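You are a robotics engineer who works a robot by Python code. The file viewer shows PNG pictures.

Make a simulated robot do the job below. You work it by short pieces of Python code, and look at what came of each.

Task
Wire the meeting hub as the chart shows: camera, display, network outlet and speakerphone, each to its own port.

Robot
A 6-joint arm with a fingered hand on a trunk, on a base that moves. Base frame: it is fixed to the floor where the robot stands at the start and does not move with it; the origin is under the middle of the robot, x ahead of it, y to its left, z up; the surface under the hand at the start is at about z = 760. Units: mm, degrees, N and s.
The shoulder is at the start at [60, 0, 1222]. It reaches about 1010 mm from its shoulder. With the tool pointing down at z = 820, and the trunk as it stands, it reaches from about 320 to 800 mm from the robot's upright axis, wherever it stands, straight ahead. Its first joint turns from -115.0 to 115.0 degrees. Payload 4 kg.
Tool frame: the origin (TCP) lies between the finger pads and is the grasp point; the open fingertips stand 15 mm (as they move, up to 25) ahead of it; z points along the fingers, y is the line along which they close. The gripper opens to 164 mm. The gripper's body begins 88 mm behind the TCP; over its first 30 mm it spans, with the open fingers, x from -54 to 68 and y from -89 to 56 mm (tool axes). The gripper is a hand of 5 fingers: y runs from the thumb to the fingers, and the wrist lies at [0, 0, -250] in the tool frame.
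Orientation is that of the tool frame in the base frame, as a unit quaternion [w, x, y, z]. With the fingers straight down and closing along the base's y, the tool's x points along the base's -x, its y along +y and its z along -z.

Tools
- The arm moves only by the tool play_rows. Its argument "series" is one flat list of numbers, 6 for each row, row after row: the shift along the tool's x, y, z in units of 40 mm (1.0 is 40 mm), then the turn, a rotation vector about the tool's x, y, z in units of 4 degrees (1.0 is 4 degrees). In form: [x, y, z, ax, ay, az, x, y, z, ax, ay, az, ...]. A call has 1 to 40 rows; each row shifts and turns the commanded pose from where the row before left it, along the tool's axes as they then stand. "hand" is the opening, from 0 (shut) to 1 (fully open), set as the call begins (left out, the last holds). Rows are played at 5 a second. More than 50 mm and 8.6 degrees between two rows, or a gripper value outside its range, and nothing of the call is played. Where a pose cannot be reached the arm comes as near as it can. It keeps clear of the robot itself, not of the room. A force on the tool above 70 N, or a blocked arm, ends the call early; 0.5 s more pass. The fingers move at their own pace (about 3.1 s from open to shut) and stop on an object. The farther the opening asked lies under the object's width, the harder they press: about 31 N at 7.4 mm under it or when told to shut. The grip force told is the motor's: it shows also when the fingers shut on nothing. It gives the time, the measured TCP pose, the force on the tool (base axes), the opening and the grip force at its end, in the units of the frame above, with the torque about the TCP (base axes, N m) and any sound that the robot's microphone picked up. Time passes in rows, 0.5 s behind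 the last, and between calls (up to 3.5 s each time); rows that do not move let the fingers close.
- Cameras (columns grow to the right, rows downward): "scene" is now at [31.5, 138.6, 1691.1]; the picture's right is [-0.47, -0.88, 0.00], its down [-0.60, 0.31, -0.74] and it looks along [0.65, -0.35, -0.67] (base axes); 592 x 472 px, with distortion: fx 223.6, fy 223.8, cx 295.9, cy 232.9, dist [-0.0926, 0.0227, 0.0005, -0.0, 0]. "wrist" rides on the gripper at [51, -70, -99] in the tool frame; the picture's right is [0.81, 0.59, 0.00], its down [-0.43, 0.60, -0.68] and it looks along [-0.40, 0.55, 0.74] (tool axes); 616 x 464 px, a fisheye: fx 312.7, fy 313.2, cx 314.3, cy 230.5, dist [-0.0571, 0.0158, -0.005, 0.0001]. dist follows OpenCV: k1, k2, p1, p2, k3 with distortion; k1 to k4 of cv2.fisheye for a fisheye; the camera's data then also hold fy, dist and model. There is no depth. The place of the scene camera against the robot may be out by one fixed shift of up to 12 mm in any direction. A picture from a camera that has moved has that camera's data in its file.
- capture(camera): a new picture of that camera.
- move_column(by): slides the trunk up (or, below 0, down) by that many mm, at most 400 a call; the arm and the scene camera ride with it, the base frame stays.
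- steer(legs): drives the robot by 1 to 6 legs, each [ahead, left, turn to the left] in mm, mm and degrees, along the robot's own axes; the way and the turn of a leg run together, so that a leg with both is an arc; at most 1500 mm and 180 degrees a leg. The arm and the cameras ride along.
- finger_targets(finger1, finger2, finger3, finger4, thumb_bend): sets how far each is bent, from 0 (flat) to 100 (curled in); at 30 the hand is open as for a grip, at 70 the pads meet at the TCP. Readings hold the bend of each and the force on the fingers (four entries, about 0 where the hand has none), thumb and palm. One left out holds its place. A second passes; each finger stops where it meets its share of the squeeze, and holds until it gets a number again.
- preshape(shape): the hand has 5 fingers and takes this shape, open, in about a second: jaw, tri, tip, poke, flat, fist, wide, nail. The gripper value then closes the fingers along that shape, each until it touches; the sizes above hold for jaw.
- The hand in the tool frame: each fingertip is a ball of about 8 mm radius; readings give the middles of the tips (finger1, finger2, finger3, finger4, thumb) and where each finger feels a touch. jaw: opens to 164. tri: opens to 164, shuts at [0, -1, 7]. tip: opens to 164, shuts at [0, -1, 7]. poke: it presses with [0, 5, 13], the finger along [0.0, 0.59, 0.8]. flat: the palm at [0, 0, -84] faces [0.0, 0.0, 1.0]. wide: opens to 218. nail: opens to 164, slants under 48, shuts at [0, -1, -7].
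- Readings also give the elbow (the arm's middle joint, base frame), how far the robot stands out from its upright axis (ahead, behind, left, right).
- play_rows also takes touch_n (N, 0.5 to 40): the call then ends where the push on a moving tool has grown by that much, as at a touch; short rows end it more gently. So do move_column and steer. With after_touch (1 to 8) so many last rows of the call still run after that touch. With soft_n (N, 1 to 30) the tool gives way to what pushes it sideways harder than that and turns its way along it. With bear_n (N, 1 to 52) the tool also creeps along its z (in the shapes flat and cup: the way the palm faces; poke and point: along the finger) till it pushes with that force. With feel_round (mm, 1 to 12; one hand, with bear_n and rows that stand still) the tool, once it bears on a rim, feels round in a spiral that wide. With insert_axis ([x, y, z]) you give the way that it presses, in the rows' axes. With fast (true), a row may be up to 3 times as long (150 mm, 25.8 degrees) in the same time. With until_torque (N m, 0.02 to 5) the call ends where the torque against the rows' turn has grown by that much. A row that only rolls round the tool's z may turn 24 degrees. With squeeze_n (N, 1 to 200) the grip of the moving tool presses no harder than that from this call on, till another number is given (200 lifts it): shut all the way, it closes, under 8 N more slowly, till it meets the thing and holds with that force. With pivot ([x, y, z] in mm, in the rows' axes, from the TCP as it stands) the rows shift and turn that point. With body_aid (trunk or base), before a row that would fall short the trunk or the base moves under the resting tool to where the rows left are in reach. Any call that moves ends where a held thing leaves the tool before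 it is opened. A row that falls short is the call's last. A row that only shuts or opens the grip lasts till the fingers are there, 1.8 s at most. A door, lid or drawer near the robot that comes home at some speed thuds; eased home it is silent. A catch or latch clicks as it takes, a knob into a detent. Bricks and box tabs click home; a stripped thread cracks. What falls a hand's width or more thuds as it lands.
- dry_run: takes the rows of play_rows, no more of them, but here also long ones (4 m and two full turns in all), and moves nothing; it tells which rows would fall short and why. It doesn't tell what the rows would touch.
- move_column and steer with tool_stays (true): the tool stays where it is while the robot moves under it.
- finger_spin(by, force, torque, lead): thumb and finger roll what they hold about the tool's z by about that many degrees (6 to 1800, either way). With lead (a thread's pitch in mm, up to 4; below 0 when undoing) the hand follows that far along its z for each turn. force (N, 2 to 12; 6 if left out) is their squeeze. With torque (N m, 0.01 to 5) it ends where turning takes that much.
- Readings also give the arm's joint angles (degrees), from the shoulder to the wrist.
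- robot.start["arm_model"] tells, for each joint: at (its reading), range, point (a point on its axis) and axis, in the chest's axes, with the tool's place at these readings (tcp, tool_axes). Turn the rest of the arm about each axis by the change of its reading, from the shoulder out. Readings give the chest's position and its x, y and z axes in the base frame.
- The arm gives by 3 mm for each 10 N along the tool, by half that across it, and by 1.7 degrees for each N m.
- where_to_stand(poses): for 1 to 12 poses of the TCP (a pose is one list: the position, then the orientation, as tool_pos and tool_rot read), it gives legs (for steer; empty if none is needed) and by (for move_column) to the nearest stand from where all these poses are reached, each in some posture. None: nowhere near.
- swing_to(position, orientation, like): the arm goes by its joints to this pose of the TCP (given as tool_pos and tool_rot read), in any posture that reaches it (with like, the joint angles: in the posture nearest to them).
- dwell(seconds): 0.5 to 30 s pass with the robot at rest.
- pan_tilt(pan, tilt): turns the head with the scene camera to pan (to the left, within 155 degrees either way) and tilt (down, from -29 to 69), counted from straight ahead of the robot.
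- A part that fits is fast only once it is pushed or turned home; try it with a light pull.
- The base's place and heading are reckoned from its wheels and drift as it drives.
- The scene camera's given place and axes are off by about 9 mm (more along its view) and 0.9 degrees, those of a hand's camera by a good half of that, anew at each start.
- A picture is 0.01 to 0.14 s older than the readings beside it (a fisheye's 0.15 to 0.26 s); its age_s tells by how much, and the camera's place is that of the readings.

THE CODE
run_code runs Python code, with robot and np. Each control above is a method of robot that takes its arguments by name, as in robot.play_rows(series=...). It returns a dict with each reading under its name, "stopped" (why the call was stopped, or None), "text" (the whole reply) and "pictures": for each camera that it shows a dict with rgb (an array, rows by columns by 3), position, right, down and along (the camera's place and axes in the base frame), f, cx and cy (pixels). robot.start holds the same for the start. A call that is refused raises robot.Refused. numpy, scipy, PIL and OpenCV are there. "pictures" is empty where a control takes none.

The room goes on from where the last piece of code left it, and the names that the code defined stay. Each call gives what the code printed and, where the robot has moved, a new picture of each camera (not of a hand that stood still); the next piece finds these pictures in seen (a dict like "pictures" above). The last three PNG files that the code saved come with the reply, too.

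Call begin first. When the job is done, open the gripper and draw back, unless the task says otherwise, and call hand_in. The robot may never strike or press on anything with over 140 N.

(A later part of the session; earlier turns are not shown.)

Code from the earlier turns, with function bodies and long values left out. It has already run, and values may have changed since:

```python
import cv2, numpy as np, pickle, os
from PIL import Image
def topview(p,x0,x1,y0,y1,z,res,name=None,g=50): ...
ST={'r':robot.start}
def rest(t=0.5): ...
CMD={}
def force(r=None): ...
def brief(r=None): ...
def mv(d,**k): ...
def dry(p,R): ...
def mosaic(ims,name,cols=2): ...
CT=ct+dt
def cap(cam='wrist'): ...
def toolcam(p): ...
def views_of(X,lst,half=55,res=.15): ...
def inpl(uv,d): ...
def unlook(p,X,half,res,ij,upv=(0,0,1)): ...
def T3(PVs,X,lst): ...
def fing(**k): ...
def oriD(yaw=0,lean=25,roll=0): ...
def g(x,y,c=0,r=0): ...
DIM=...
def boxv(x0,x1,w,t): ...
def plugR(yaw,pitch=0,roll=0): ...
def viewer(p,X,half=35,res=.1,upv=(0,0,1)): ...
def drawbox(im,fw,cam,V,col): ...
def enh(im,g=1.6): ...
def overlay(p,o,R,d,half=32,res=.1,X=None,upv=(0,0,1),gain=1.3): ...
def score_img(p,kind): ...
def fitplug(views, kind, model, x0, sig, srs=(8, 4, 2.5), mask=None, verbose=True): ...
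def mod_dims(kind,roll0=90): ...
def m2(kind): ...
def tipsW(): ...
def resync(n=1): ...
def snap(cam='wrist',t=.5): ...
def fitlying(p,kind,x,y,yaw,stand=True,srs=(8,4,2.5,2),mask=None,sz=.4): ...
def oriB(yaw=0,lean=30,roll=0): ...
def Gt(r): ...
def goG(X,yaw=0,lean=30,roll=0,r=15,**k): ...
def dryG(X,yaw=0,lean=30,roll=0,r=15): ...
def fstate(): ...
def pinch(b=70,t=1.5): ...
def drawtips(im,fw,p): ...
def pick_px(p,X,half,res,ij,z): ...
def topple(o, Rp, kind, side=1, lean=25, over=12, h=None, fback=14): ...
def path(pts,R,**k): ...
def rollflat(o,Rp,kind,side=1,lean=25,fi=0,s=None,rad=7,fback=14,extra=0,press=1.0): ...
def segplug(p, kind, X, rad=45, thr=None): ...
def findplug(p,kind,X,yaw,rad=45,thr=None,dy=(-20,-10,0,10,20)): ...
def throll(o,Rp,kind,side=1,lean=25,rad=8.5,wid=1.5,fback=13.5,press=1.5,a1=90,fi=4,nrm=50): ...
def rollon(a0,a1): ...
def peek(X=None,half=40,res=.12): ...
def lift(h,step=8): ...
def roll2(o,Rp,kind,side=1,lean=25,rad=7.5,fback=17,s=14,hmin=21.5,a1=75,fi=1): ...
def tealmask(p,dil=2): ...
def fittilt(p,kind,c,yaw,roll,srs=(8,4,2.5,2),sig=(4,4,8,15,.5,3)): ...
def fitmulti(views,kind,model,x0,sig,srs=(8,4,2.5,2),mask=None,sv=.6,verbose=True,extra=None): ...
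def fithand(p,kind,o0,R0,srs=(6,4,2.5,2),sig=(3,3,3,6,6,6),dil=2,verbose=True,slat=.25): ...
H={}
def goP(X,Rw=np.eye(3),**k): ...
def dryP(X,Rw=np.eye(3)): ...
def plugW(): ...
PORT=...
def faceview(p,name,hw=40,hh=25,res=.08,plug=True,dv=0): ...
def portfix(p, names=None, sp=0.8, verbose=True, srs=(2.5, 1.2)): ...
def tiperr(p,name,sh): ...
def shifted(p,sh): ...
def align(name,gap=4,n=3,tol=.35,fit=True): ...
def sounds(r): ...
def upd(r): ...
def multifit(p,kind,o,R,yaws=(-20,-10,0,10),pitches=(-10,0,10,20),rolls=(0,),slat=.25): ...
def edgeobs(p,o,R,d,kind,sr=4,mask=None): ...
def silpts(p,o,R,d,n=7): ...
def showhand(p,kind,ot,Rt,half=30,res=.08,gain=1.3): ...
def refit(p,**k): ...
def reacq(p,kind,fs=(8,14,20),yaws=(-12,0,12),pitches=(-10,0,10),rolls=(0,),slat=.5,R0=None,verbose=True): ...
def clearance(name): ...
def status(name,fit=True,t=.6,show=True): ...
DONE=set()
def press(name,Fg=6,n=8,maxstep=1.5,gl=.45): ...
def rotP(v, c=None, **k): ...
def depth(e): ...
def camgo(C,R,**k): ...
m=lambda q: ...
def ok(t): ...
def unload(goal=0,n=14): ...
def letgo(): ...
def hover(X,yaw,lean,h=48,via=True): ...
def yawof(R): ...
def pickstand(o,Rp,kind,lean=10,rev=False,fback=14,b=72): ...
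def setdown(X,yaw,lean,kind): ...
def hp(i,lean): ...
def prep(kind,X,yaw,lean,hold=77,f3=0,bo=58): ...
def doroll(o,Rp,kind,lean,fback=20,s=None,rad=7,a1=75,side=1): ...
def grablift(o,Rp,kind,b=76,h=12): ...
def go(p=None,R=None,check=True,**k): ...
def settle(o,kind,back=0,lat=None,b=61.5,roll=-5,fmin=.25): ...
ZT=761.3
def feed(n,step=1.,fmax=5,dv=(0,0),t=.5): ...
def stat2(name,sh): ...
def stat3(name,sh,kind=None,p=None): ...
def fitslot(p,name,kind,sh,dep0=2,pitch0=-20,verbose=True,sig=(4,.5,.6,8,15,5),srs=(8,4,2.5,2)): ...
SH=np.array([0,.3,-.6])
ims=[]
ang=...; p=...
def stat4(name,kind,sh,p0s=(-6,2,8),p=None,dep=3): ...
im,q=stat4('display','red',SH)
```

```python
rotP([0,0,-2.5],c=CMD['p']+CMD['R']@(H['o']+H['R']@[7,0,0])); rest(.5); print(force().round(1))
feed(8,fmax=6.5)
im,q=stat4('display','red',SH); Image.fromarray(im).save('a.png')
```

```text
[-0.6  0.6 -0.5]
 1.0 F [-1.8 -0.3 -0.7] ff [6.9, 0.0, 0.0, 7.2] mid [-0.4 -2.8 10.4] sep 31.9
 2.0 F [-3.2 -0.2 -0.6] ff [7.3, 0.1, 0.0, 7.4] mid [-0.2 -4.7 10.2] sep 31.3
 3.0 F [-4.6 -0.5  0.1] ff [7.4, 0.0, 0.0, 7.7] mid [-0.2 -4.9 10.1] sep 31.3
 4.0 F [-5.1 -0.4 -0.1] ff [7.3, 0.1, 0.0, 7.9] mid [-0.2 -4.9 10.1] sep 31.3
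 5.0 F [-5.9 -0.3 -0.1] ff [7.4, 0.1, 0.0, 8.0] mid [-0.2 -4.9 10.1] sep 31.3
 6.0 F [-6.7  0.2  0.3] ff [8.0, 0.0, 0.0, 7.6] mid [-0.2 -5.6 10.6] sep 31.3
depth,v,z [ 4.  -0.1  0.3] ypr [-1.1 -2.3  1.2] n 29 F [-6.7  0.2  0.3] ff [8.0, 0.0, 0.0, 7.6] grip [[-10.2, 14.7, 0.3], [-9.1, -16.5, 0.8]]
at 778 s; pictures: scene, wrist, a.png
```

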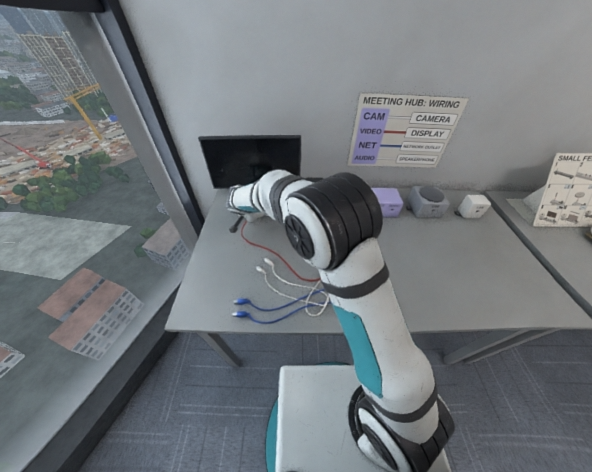

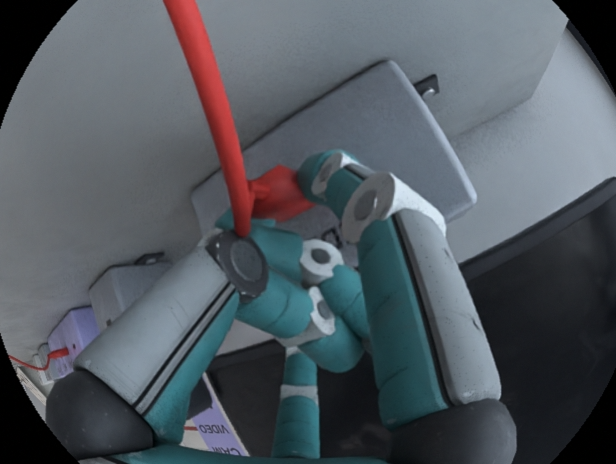

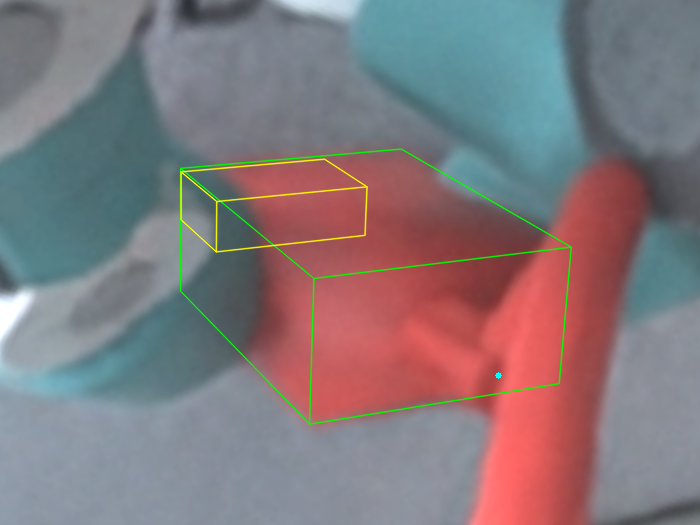

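```python
feed(5,fmax=12.5)
im,q=stat4('display','red',SH,dep=6); Image.fromarray(im).save('a.png'); print(tipsW().round(0))
```

```text
1.0 F [-7.7 -0.6 -0. ] ff [7.6, 0.0, 0.0, 8.1] mid [-0.5 -6.2 10.5] sep 32.0
 2.0 F [-9.  -0.6  0.7] ff [7.8, 0.1, 0.0, 8.5] mid [ 0.2 -6.3 10.2] sep 33.3
 3.0 F [-9.4 -0.2  0.9] ff [8.0, 0.1, 0.1, 8.7] mid [ 0.2 -6.3 10.2] sep 33.3
 4.0 F [-9.6  0.   0.5] ff [8.2, 0.0, 0.3, 8.2] mid [ 0.2 -6.3 10.2] sep 33.3
 5.0 F [-10.3  -0.8   0.6] ff [8.1, 0.0, 0.8, 8.7] mid [ 0.2 -6.3 10.2] sep 33.3
depth,v,z [-5.9  1.8  2.2] ypr [-7.6  1.4 -0.4] n 22 F [-10.3  -0.8   0.6] ff [8.1, 0.0, 0.8, 8.7] grip [[1.3, 13.6, -2.6], [5.6, -19.4, -3.8]]
[[871. 546. 805.]
 [846. 521. 825.]
 [928. 477. 859.]
 [871. 513. 804.]
 [861. 529. 866.]]
at 783 s; pictures: scene, wrist, a.png
```

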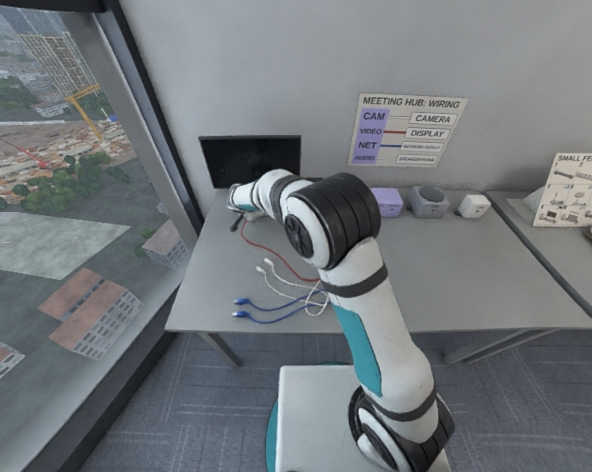

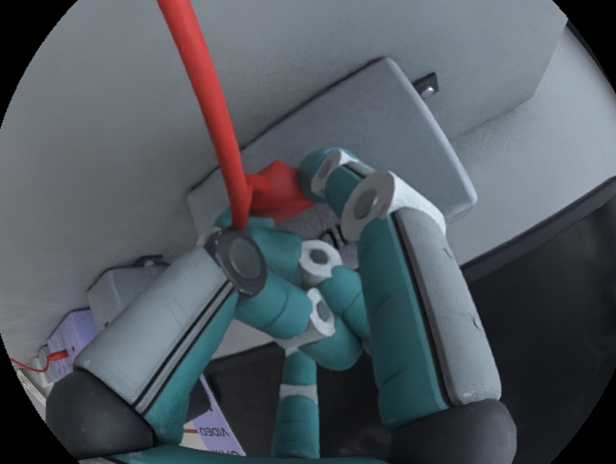

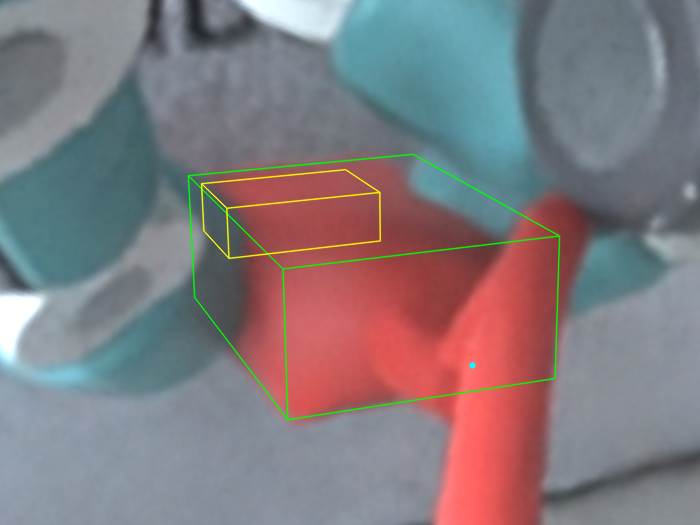

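```python
fing(finger3=36); rest(.6); fstate(); print(force().round(1))
mv([-1.5,0,0],step=1,show=False); rest(.5); print(force().round(1))
pinch(82,1.5); print(force().round(1)); print(tipsW().round(0))
im,q=stat4('display','red',SH,dep=4); Image.fromarray(im).save('a.png')
```

```text
tips [16.8 -5.8 10. ] [-16.5  -6.8  10.5] sep 33.3 bend [64.0, 86.0, 30.0, 64.0, 100.0] ff [8.1, 0.0, 1.6, 7.8, 0.0, 0.1] touch [[11.0, -5.8, 10.0], None, [-53.4, 81.5, 8.1], [-10.7, -7.2, 10.2], None]
[-10.2   1.1   0.7]
[-6.6  0.3 -0.2]
tips [16.1 -4.1 10.1] [-15.5  -6.2   9.7] sep 31.7 bend [64.0, 86.0, 30.0, 64.0, 100.0] ff [8.6, 0.1, 0.9, 9.1, 0.1, 0.0] touch [[11.4, -4.4, 10.2], None, [-53.8, 81.9, 7.8], [-10.0, -4.8, 10.2], None]
[-6.9 -0.1  0. ]
[[872. 544. 805.]
 [846. 519. 824.]
 [926. 474. 861.]
 [871. 513. 804.]
 [862. 528. 865.]]
depth,v,z [-2.9 -0.1  1. ] ypr [-6.1 -0.4  8.8] n 23 F [-6.9 -0.1  0. ] ff [8.6, 0.1, 0.9, 9.1] grip [[-0.4, 13.5, -3.2], [1.4, -17.9, 0.5]]
at 788 s; pictures: scene, wrist, a.png
```

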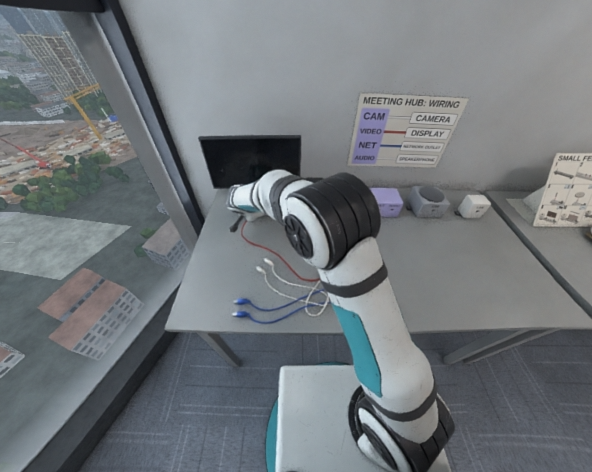

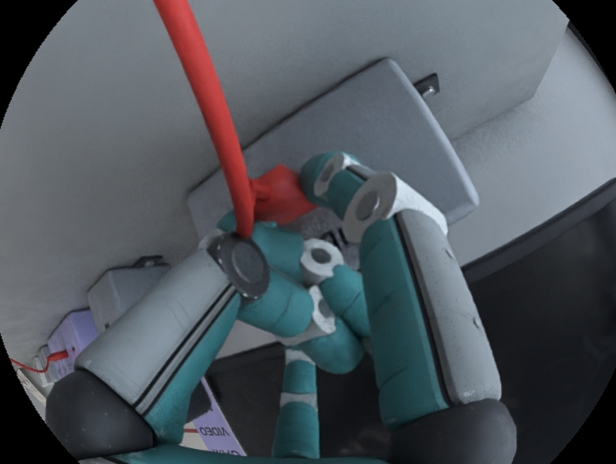

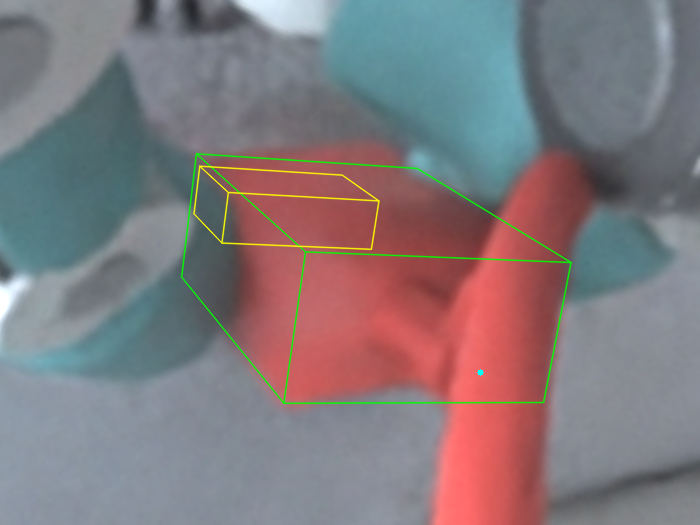

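```python
mv([-2,0,0],step=1,show=False); rest(.5); print(force().round(1),ST['r']['finger forces'])
fing(finger3=36); rest(.6); fstate(); print(force().round(1)); print(tipsW().round(0))
p=cap(); o,Rp,q,n=fitslot(p,'display','red',SH,4,0,sig=(1.5,1,1,2,4,2),srs=(3,2.5,2)); print(((tipsW()[[0,3]]-o)@Rp).round(1))
Image.fromarray(overlay(p,o,Rp,DIM['red'],28,.08)).save('a.png')
```

```text
[-4.   0.6 -0.6] [8.2, 0.0, 0.8, 8.3, 0.0, 0.1]
tips [16.1 -4.1 10.1] [-15.6  -4.9  10.4] sep 31.7 bend [64.0, 86.0, 37.0, 64.0, 100.0] ff [8.1, 0.0, 0.1, 8.4, 0.0, 0.0] touch [[11.2, -2.8, 9.6], None, None, [-10.1, -5.7, 9.5], None]
[-3.7 -0.1 -1. ]
[[872. 544. 805.]
 [847. 521. 823.]
 [918. 485. 851.]
 [872. 512. 805.]
 [861. 528. 866.]]
depth,v,z [ 5.6 -0.   0.4] ypr [-1.2 -3.   1.3] n 31
[[ -8.3  14.8  -0.2]
 [ -7.8 -16.9  -0.2]]
at 791 s; pictures: scene, wrist, a.png
```

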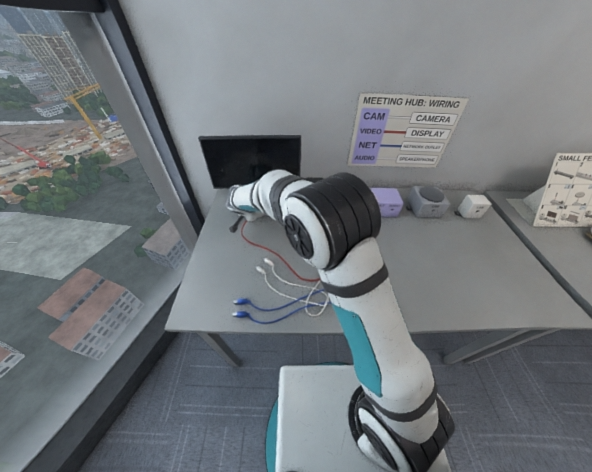

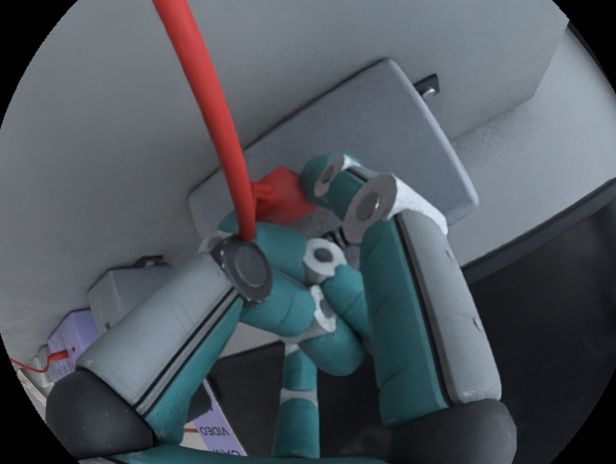

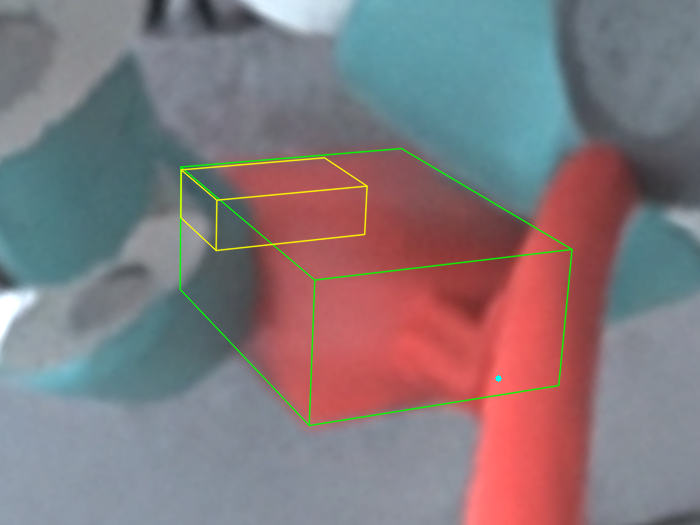

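```python
mv([0,0,.5],step=1,show=False)
feed(8,fmax=12.5)
p=cap(); o,Rp,q,n=fitslot(p,'display','red',SH,7,0,sig=(2.5,1,1,2,4,2),srs=(3,2.5,2)); print(((tipsW()[[0,3]]-o)@Rp).round(1)); fstate(); print(tipsW().round(0))
Image.fromarray(overlay(p,o,Rp,DIM['red'],28,.08)).save('a.png')
```

```text
1.0 F [-3.2  0.  -0.9] ff [8.2, 0.0, 0.1, 8.4] mid [ 0.3 -4.5 10.2] sep 31.7
 2.0 F [-4.8  0.2 -0.8] ff [8.3, 0.0, 0.1, 8.8] mid [ 0.3 -4.5 10.2] sep 31.7
 3.0 F [-6.7 -0.3 -0.1] ff [8.9, 0.0, 0.0, 9.5] mid [ 0.3 -5.2 10.2] sep 31.7
 4.0 F [-8.2 -0.6  0.5] ff [9.2, 0.0, 0.0, 9.9] mid [-0.2 -5.  10.4] sep 32.1
 5.0 F [-9.4 -0.7  0.1] ff [9.4, 0.1, 0.0, 10.2] mid [ 0.1 -5.8 10.4] sep 31.7
 6.0 F [-10.4  -0.5   0.8] ff [9.4, 0.1, 0.0, 10.6] mid [-0.1 -6.8 10.5] sep 31.3
 7.0 F [-10.5  -0.4   0.6] ff [9.7, 0.0, 0.0, 10.3] mid [ 0.3 -6.5 11. ] sep 32.0
 8.0 F [-10.1  -0.2   1. ] ff [9.8, 0.1, 0.1, 10.3] mid [ 0.3 -6.5 11. ] sep 32.0
depth,v,z [7.2 0.6 1.9] ypr [ 0.8 -3.9 -1.8] n 24
[[ -6.3  15.9   1.1]
 [ -6.7 -16.   -1.2]]
tips [16.3 -6.  10.5] [-15.7  -7.   11.4] sep 32.0 bend [64.0, 86.0, 37.0, 63.0, 100.0] ff [9.8, 0.1, 0.1, 10.3, 0.0, 0.0] touch [[10.5, -6.1, 10.0], None, None, [-11.3, -7.1, 10.5], None]
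[[875. 546. 807.]
 [850. 521. 827.]
 [923. 486. 854.]
 [875. 514. 806.]
 [865. 530. 869.]]
at 799 s; pictures: scene, wrist, a.png
```

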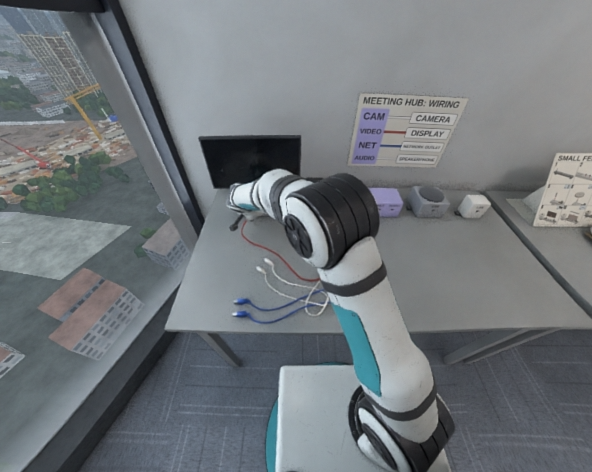

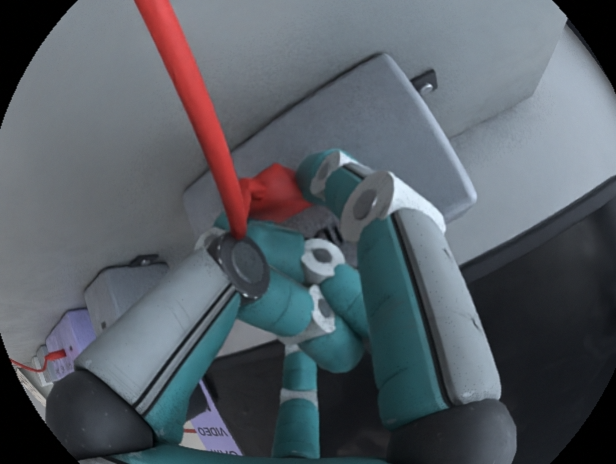

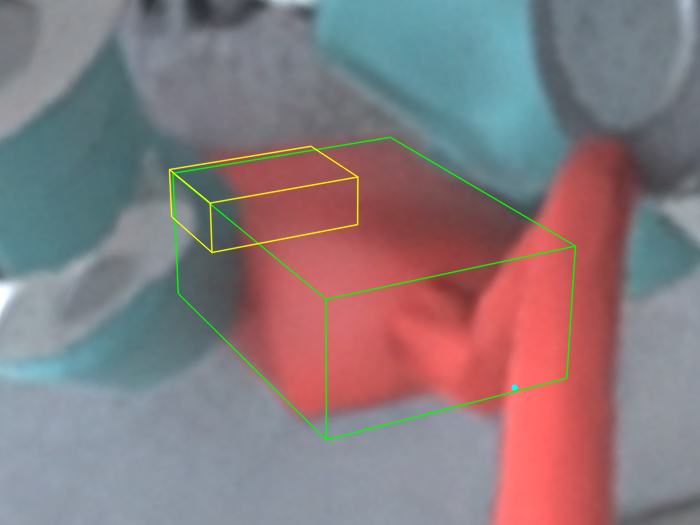

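```python
mv([-4.5,0,0],step=1,show=False); rest(.5); print(force().round(1))
fing(finger1=61,finger4=61); rest(.8); fstate()
mv([-10,0,6],step=2,show=False); p=snap()
Image.fromarray(faceview(p,'display',hw=45,hh=35,res=.09,plug=False)).save('b.png')
ims=[]
for p0 in (-3,-15):
    o,Rp,q,n=fitslot(p,'display','red',SH,5,p0,sig=(3,1,1,4,8,2)); ims.append(overlay(p,o,Rp,DIM['red'],30,.09))
mosaic(ims,'a.png')
```

```text
[-5.1  0.9  0. ]
tips [25.9 -8.   6.9] [-25.   -7.7   6. ] sep 50.9 bend [61.0, 87.0, 37.0, 61.0, 98.0] ff [0.0, 0.0, 0.0, 0.0, 0.1, 0.1] touch None
depth,v,z [7.2 0.5 0.3] ypr [-2.4 -1.9  0.3] n 40
depth,v,z [7.4 0.3 0.2] ypr [-2.7 -2.   0.4] n 39
at 805 s; pictures: scene, wrist, b.png, a.png
```

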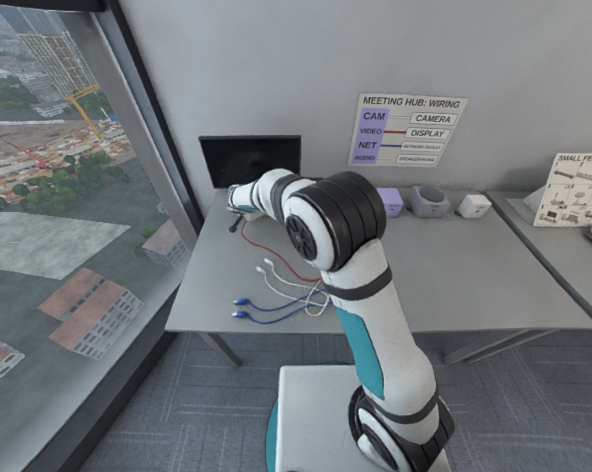

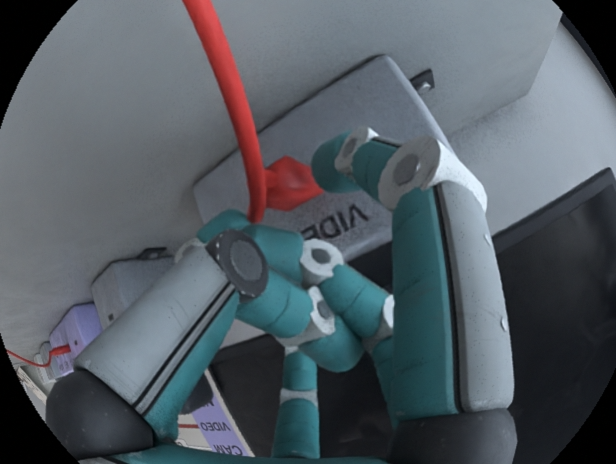

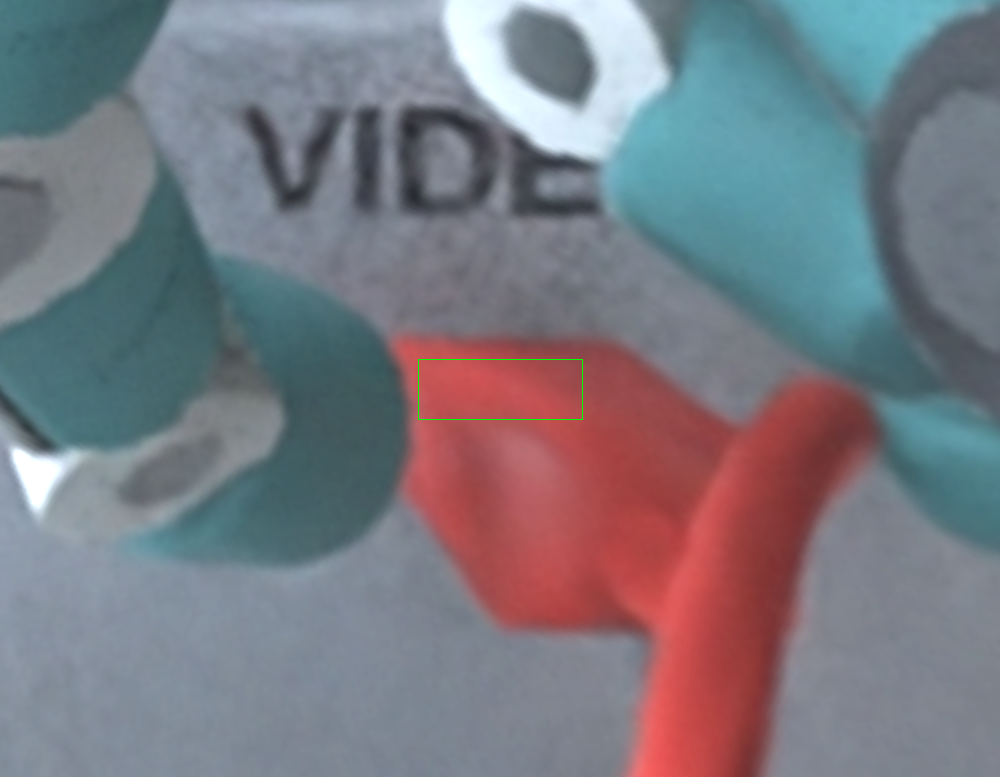

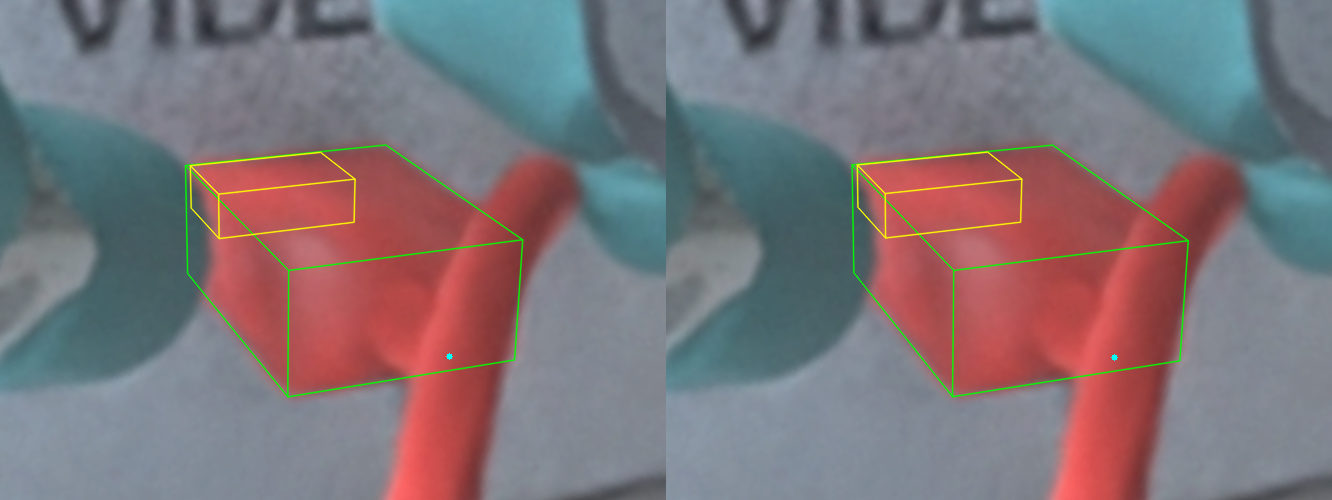

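```python
rear=o+Rp@[-DIM['red']['L'],0,0]; print(rear)
goG(rear+[-11,0,.5],0,40,r=11.5,step=3,astep=1,show=False); rest(.5)
fing(finger1=67.5,finger4=67.5); rest(1); fstate(); print(tipsW().round(1),force().round(1))
p=cap(); im,fw,_=viewer(p,rear,35,.08); Image.fromarray(enh(im,1.3)).save('a.png')
```

```text
[853.61 530.78 804.61]
tips [12.8 -4.4  7.2] [-13.   -3.1   7. ] sep 25.8 bend [67.0, 86.0, 37.0, 67.0, 100.0] ff [0.0, 0.1, 0.4, 0.0, 0.1, 0.0] touch [None, None, [-43.6, 56.3, 12.6], None, None]
[[842.4 542.5 805.6]
 [820.7 523.2 821.8]
 [892.  486.4 847.8]
 [843.3 516.7 806.7]
 [835.8 529.3 865.8]] [-0.1  0.3  0.7]
at 810 s; pictures: scene, wrist, a.png
```

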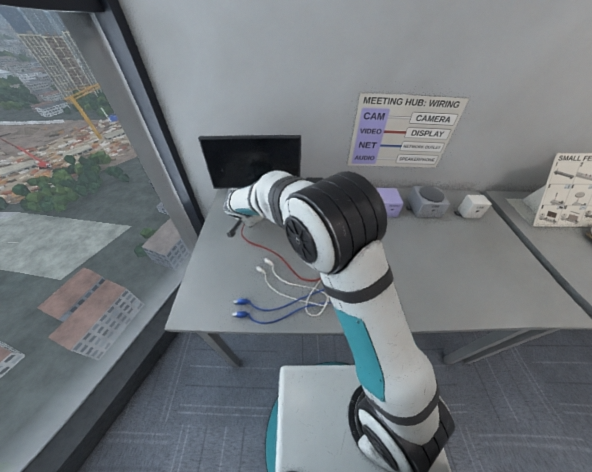

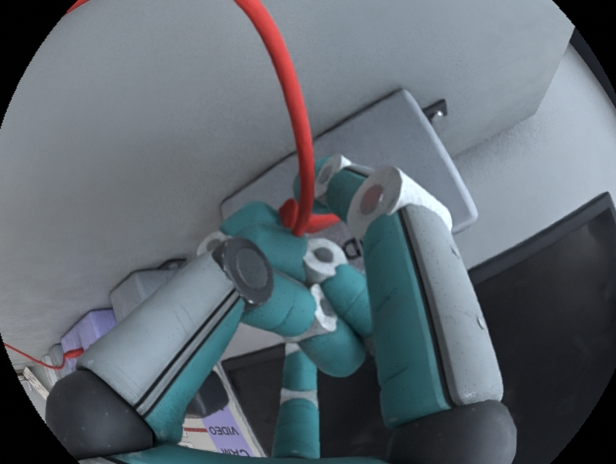

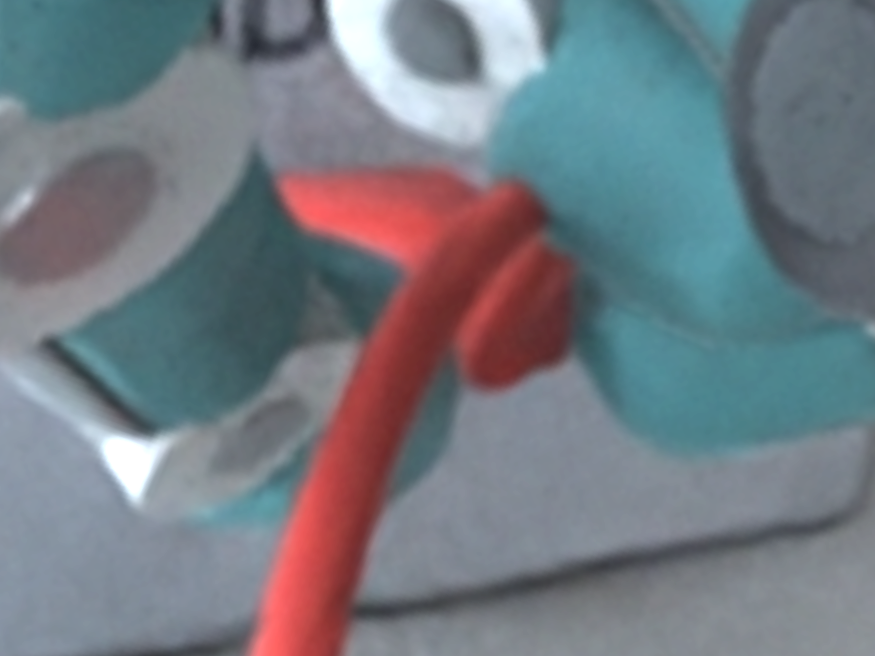

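```python
fing(finger3=30); fing(finger1=69.5,finger4=69.5); rest(.8); fstate(); print(tipsW().round(1),force().round(1))
feed(12,fmax=13)
p=cap(); im,fw,_=viewer(p,rear,35,.08); Image.fromarray(enh(im,1.3)).save('a.png'); print(tipsW().round(1))
```

```text
tips [10.2 -2.4  6.3] [-9.9 -2.3  6.8] sep 20.1 bend [69.0, 86.0, 29.0, 69.0, 100.0] ff [0.1, 0.1, 0.0, 0.0, 0.0, 0.0] touch None
[[843.4 539.8 807.5]
 [820.2 522.1 821. ]
 [901.5 477.1 855.4]
 [843.8 519.7 807.2]
 [835.6 529.4 865.6]] [-0.1 -0.1  0.4]
 1.0 F [-0.5 -0.1  0.5] ff [0.1, 0.1, 0.0, 0.4] mid [ 0.  -2.5  7. ] sep 20.3
 2.0 F [-0.9 -0.3  0.3] ff [0.2, 0.0, 0.0, 0.8] mid [ 0.3 -3.2  7. ] sep 19.8
 3.0 F [-3.8 -0.3  0.3] ff [0.5, 0.0, 0.0, 4.8] mid [ 0.4 -2.8  7.4] sep 18.5
t 817.7 pos [845.4 531.  813.2] dcmd [0. 0. 0.] [0. 0. 0.] F [ 0.  -0.5  1. ] w 44.7 J [-36  34   0  92 -50  30  75] STOP: stopped in row 1: the held thing left the tool; the commanded pose is now the measured one []
 4.0 F [ 0.1 -0.3 -0.2] ff [0.0, 0.1, 0.1, 0.0] mid [ 0.  -3.2  6.6] sep 19.8
 5.0 F [-0.2 -0.1 -0. ] ff [0.2, 0.0, 0.1, 0.1] mid [ 0.  -3.2  6.6] sep 19.8
 6.0 F [-1.5 -0.3  0.7] ff [1.6, 0.0, 0.0, 1.8] mid [-0.1 -3.2  7.4] sep 19.0
 7.0 F [-2.8  0.1 -0. ] ff [2.9, 0.1, 0.0, 2.7] mid [-0.2 -4.3  8. ] sep 18.3
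 8.0 F [-6.7 -0.2  1.2] ff [6.0, 0.0, 0.0, 3.1] mid [-0.1 -3.7  7.4] sep 18.5
 9.0 F [-4.3 -0.5  0.5] ff [3.5, 0.0, 0.0, 6.4] mid [ 0.  -3.6  8.4] sep 21.4
   SOUND ['heard: snap']
 10.0 F [-4.8 -0.6  0.1] ff [5.1, 0.1, 0.0, 8.1] mid [ 1.1 -3.6  8.2] sep 19.1
 11.0 F [-7.  -0.1  0.1] ff [6.0, 0.0, 0.1, 6.9] mid [-2.3 -1.9  6. ] sep 21.8
 12.0 F [-10.2   0.7   1. ] ff [6.6, 0.0, 0.0, 6.9] mid [-2.2 -1.6  6.2] sep 21.7
[[851.4 537.8 807. ]
 [828.7 522.  819.7]
 [909.8 476.6 853.7]
 [852.7 516.1 806.5]
 [844.3 529.5 863.7]]
at 827 s; pictures: scene, wrist, a.png
```

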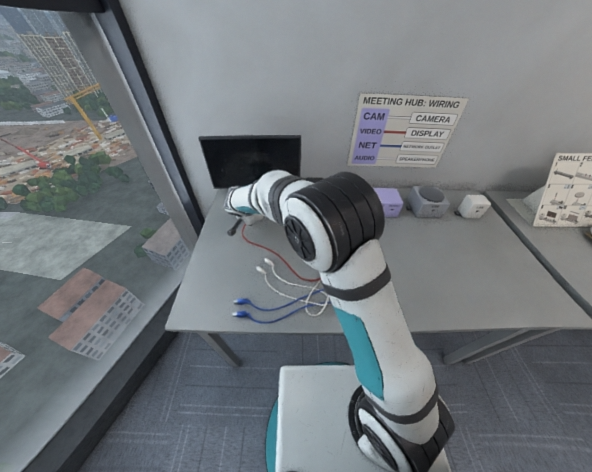

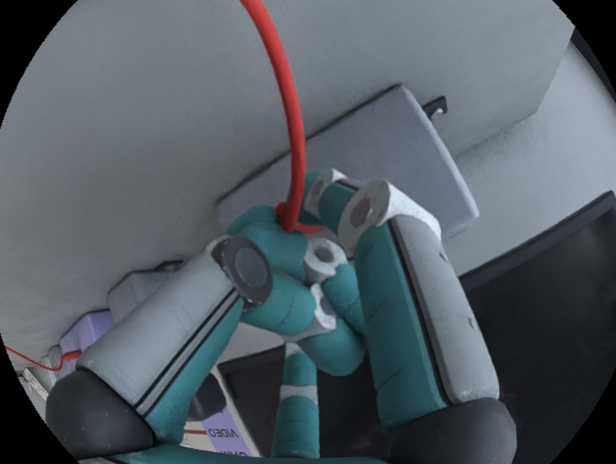

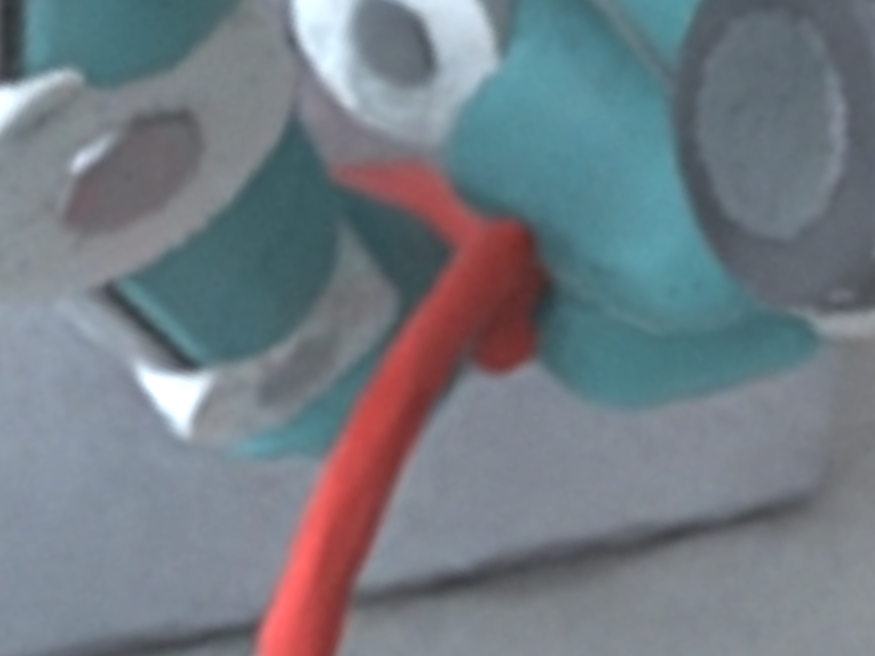

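```python
mv([-7,0,0],step=1.5,show=False); rest(.3); print(force().round(1))
fing(finger1=61,finger4=61); rest(.8); fstate()
goG([857,529.5,813],0,40,r=18,step=3,show=False); p=snap()
Image.fromarray(faceview(p,'display',hw=45,hh=35,res=.09,plug=False)).save('b.png')
ims=[]
for d0 in (7,9):
    o,Rp,q,n=fitslot(p,'display','red',SH,d0,0,sig=(3,1,1,4,8,2),srs=(4,2.5,2)); ims.append(overlay(p,o,Rp,DIM['red'],30,.09))
mosaic(ims,'a.png')
```

```text
t 829.4 pos [844.  529.5 812.1] dcmd [0. 0. 0.] [0. 0. 0.] F [-1.3 -0.7 -0.3] w 44.3 J [-36  34   0  92 -50  29  76] STOP: stopped in row 5: the held thing left the tool; the commanded pose is now the measured one []
Traceback (most recent call last):
  File "code115", line 1, in <module>
    mv([-7,0,0],step=1.5,show=False); rest(.3); print(force().round(1))
                                      ~~~~^^^^
Refused: 0.3 is not a number from 0.5 to 30
at 831 s; pictures: scene, wrist
```

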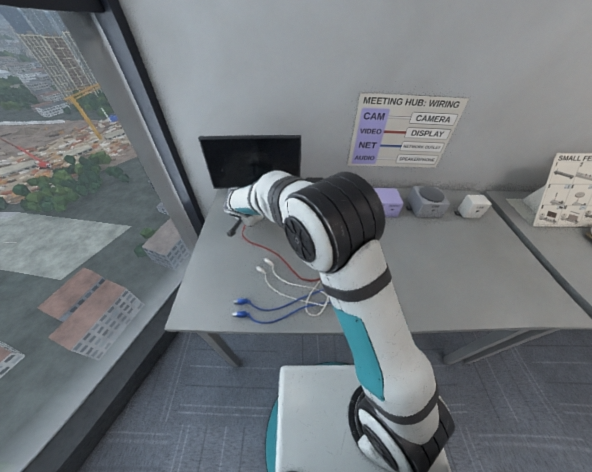

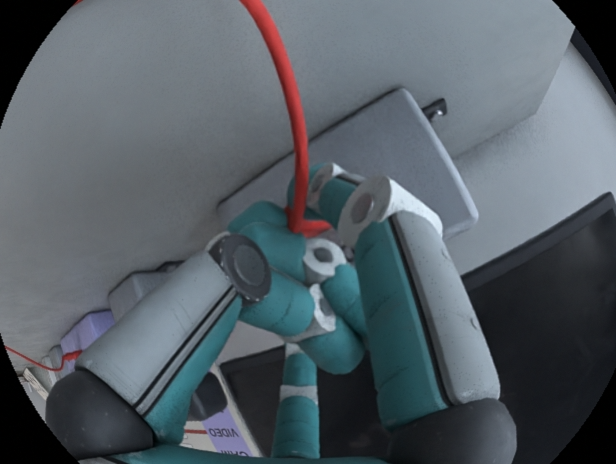

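```python
rest(.5); print(force().round(1))
fing(finger1=61,finger4=61); rest(.8); fstate()
goG([857,529.5,813],0,40,r=18,step=3,show=False); p=snap()
Image.fromarray(faceview(p,'display',hw=45,hh=35,res=.09,plug=False)).save('b.png')
ims=[]
for d0 in (7,9):
    o,Rp,q,n=fitslot(p,'display','red',SH,d0,0,sig=(3,1,1,4,8,2),srs=(4,2.5,2)); ims.append(overlay(p,o,Rp,DIM['red'],30,.09))
mosaic(ims,'a.png')
```

```text
[-1.1 -1.   1. ]
tips [24.3 -7.9  6.3] [-24.6  -7.8   7.8] sep 48.9 bend [61.0, 87.0, 29.0, 61.0, 99.0] ff [0.0, 0.1, 0.1, 0.2, 0.0, 0.1] touch None
depth,v,z [7.9 0.8 1.5] ypr [ 0.6 -4.8 -0.6] n 32
depth,v,z [9.8 0.1 0.6] ypr [-2.5 -0.9 -1.2] n 41
at 835 s; pictures: scene, wrist, b.png, a.png
```

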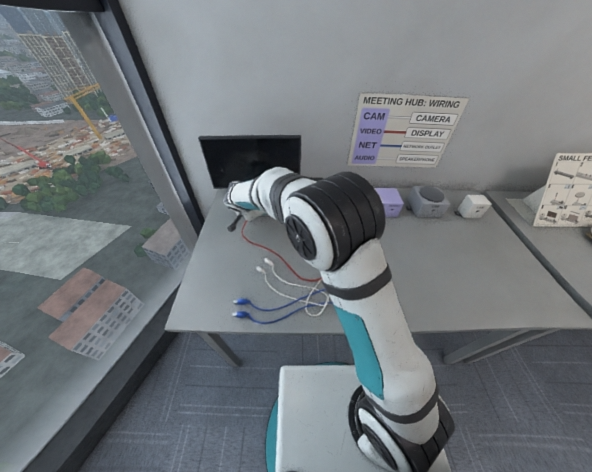

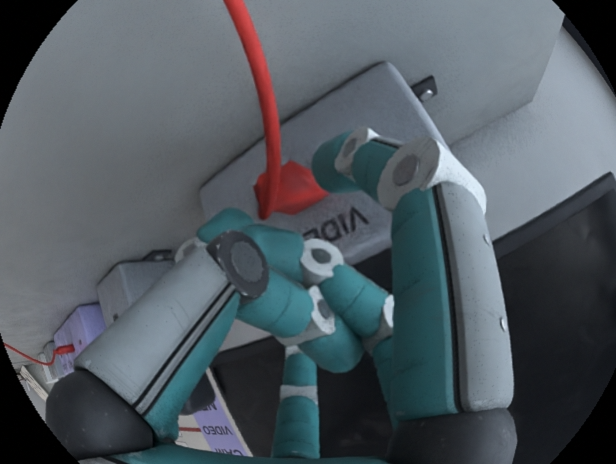

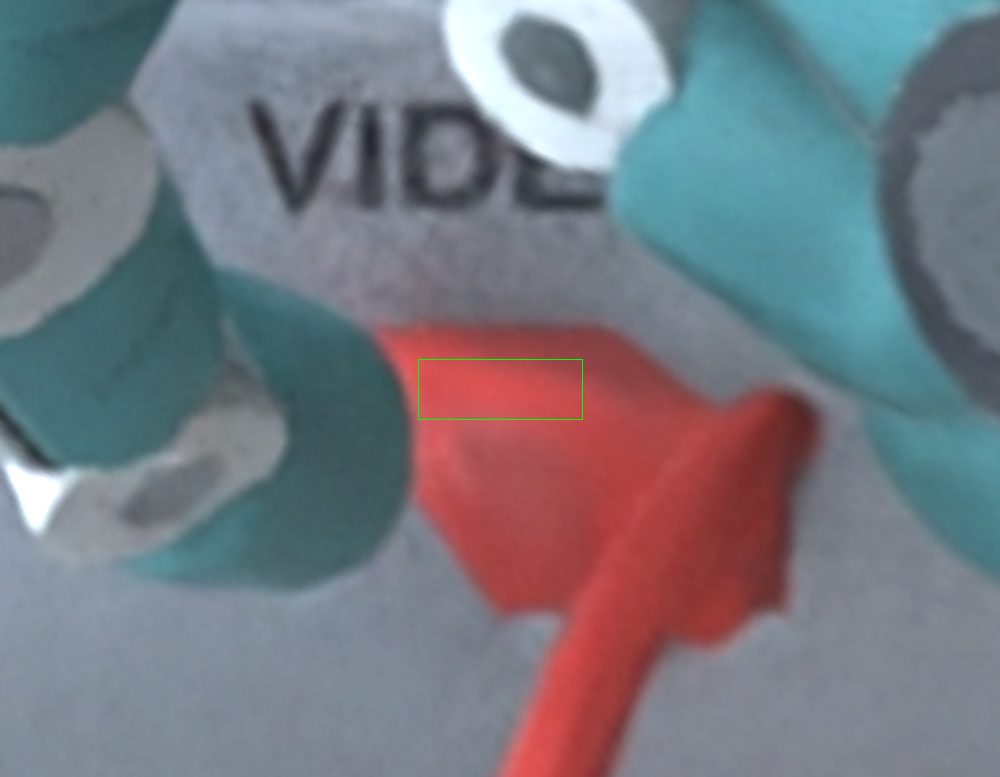

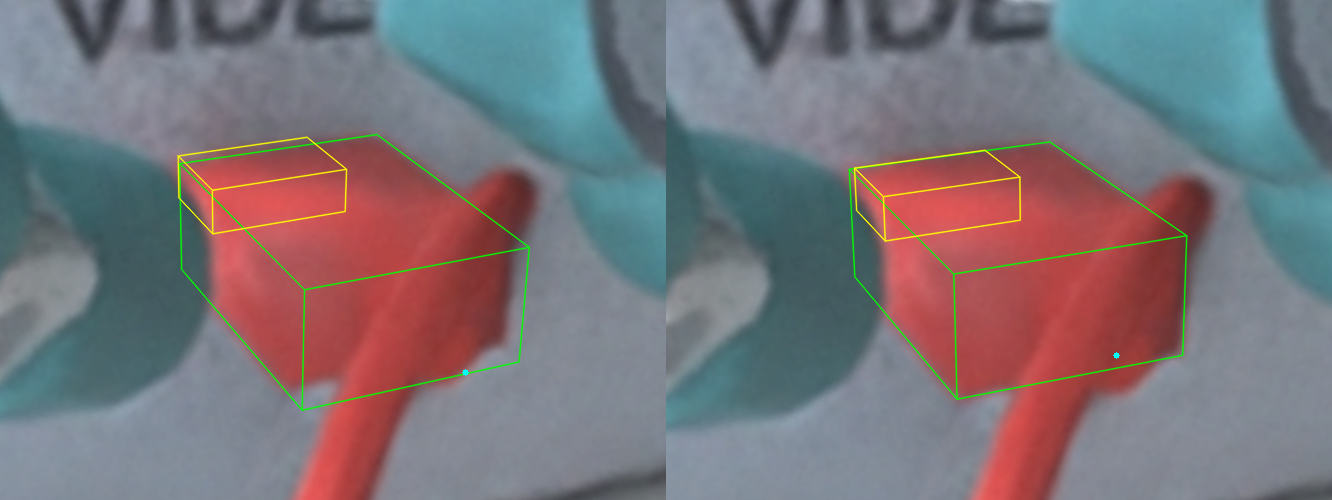

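```python
def pulltest(name,kind,lean,fmax=3,yaw=0):
    goG(PORT[name]+[-20,0,1],yaw,lean,r=15,step=3,show=False); rest(.5)
    pinch(69,.8); F0=force(); print('F0',F0.round(1))
    for i in range(9):
        mv([-1,0,0],step=1,show=False); rest(.5); F=force()
        if F[0]>fmax: break
    print('pull',F.round(1),'after',i+1,'mm')
    mv([2.,0,0],step=1,show=False); fing(finger1=61,finger4=61); rest(.7)
    goG(PORT[name]+[-26,0,8],yaw,lean,r=18,step=3,show=False); p=snap()
    o,Rp,q,n=fitslot(p,name,kind,np.zeros(3),DIM[kind]['tl'],0,sig=(3,1.5,1.5,4,6,2),srs=(4,2.5,2))
    return overlay(p,o,Rp,DIM[kind],30,.09)
PORT['display']=np.array([883.4,529.2,805.7])
Image.fromarray(pulltest('display','red',40)).save('a.png')
DONE.add('display')
mv([-20,0,25],step=5,show=False); mv([-40,0,50],step=10)
```

```text
tips [16.9 -5.2 10.8] [-16.6  -3.7  10.6] sep 33.5 bend [63.0, 87.0, 29.0, 64.0, 99.0] ff [6.1, 0.1, 0.0, 6.7, 0.0, 0.0] touch [[10.6, -5.4, 11.4], None, None, [-9.6, -4.3, 10.4], None]
F0 [-5.  -0.7  2.3]
pull [4.2 0.  0.4] after 7 mm
depth,v,z [9.2 0.1 1.1] ypr [-1.7 -2.6 -1. ] n 37
t 853.0 pos [797.5 526.3 896.9] dcmd [ 1.1 -1.8  0.1] [ 0.  -0.1  0.2] F [-0.5 -0.8 -0.1] w 50.5 J [-39  22   0  98 -44  35  70]  []
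at 853 s; pictures: scene, wrist, a.png
```

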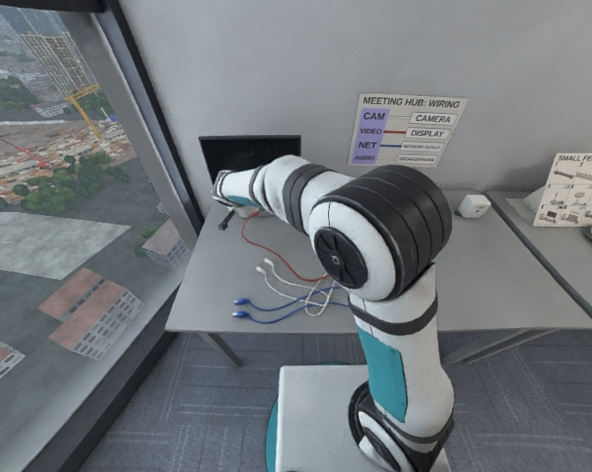

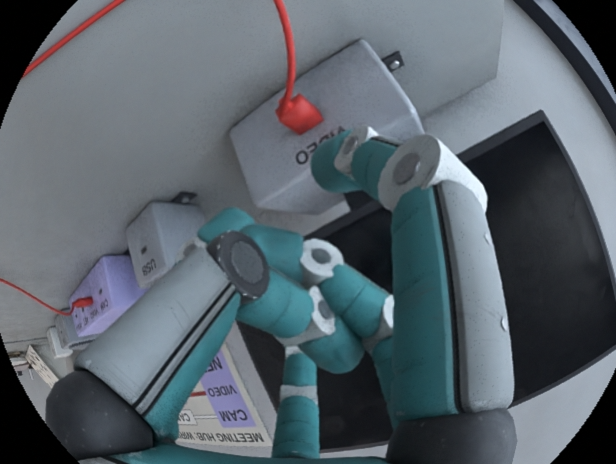

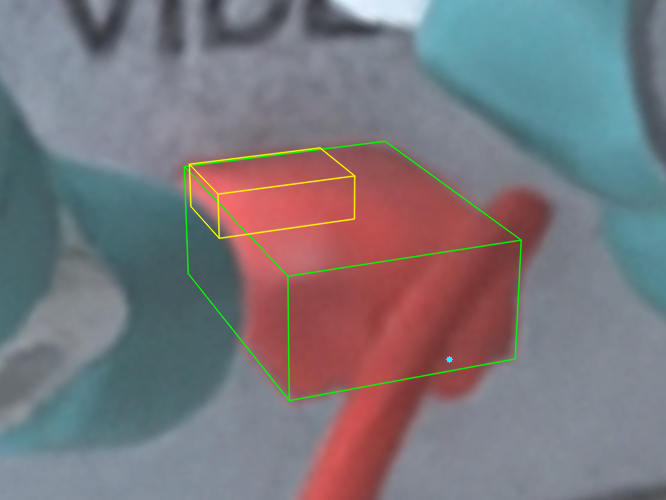

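```python
src='''
def feed(n,step=1.,fmax=5,dv=(0,0),t=.5,stop_on_snap=True):
    tot=0; SND['n']=0
    for i in range(n):
        mv([step,dv[0],dv[1]],step=1,show=False); r=rest(t); F=force(); tot+=step; tp=np.array(r['fingertips'])
        print(f' {tot:.1f} F',F.round(1),'ff',r['finger forces'][:4],'mid',((tp[0]+tp[3])/2).round(1),'sep',np.linalg.norm(tp[0]-tp[3]).round(1))
        if -F[0]>fmax or max(abs(F[1:]))>4: break
    return tot
'''
fing(finger1=40,finger4=40,finger3=20,finger2=40,thumb_bend=100)
R=oriB(20,15)
print(dry(np.array([700,420,1000.])-R@CT,R))
camgo([640,430,1010],R,step=25,show=False); pS1=snap(); brief()
R=oriB(0,5); camgo([500,260,1010],R,step=25,show=False); pS2=snap(); brief()
a=topview(pS1,420,900,100,650,ZT+2,.6); b=topview(pS2,420,900,50,600,ZT+2,.6)
Image.fromarray(a).save('a.png'); Image.fromarray(b).save('b.png')
```

```text
every row is in reach

t 856.4 pos [735.5 407.2 937.9] dcmd [0. 0. 0.] [0. 0. 0.] F [-0.2  0.1 -0.1] w 78.3 J [-23  11   0  99  -1  55   3]  []
t 860.2 pos [569.  208.4 926.2] dcmd [0. 0. 0.] [0. 0. 0.] F [ 0.3  0.3 -0.1] w 77.9 J [ -3 -15   0 128   0  63   3]  []
at 860 s; pictures: scene, wrist, a.png, b.png
```

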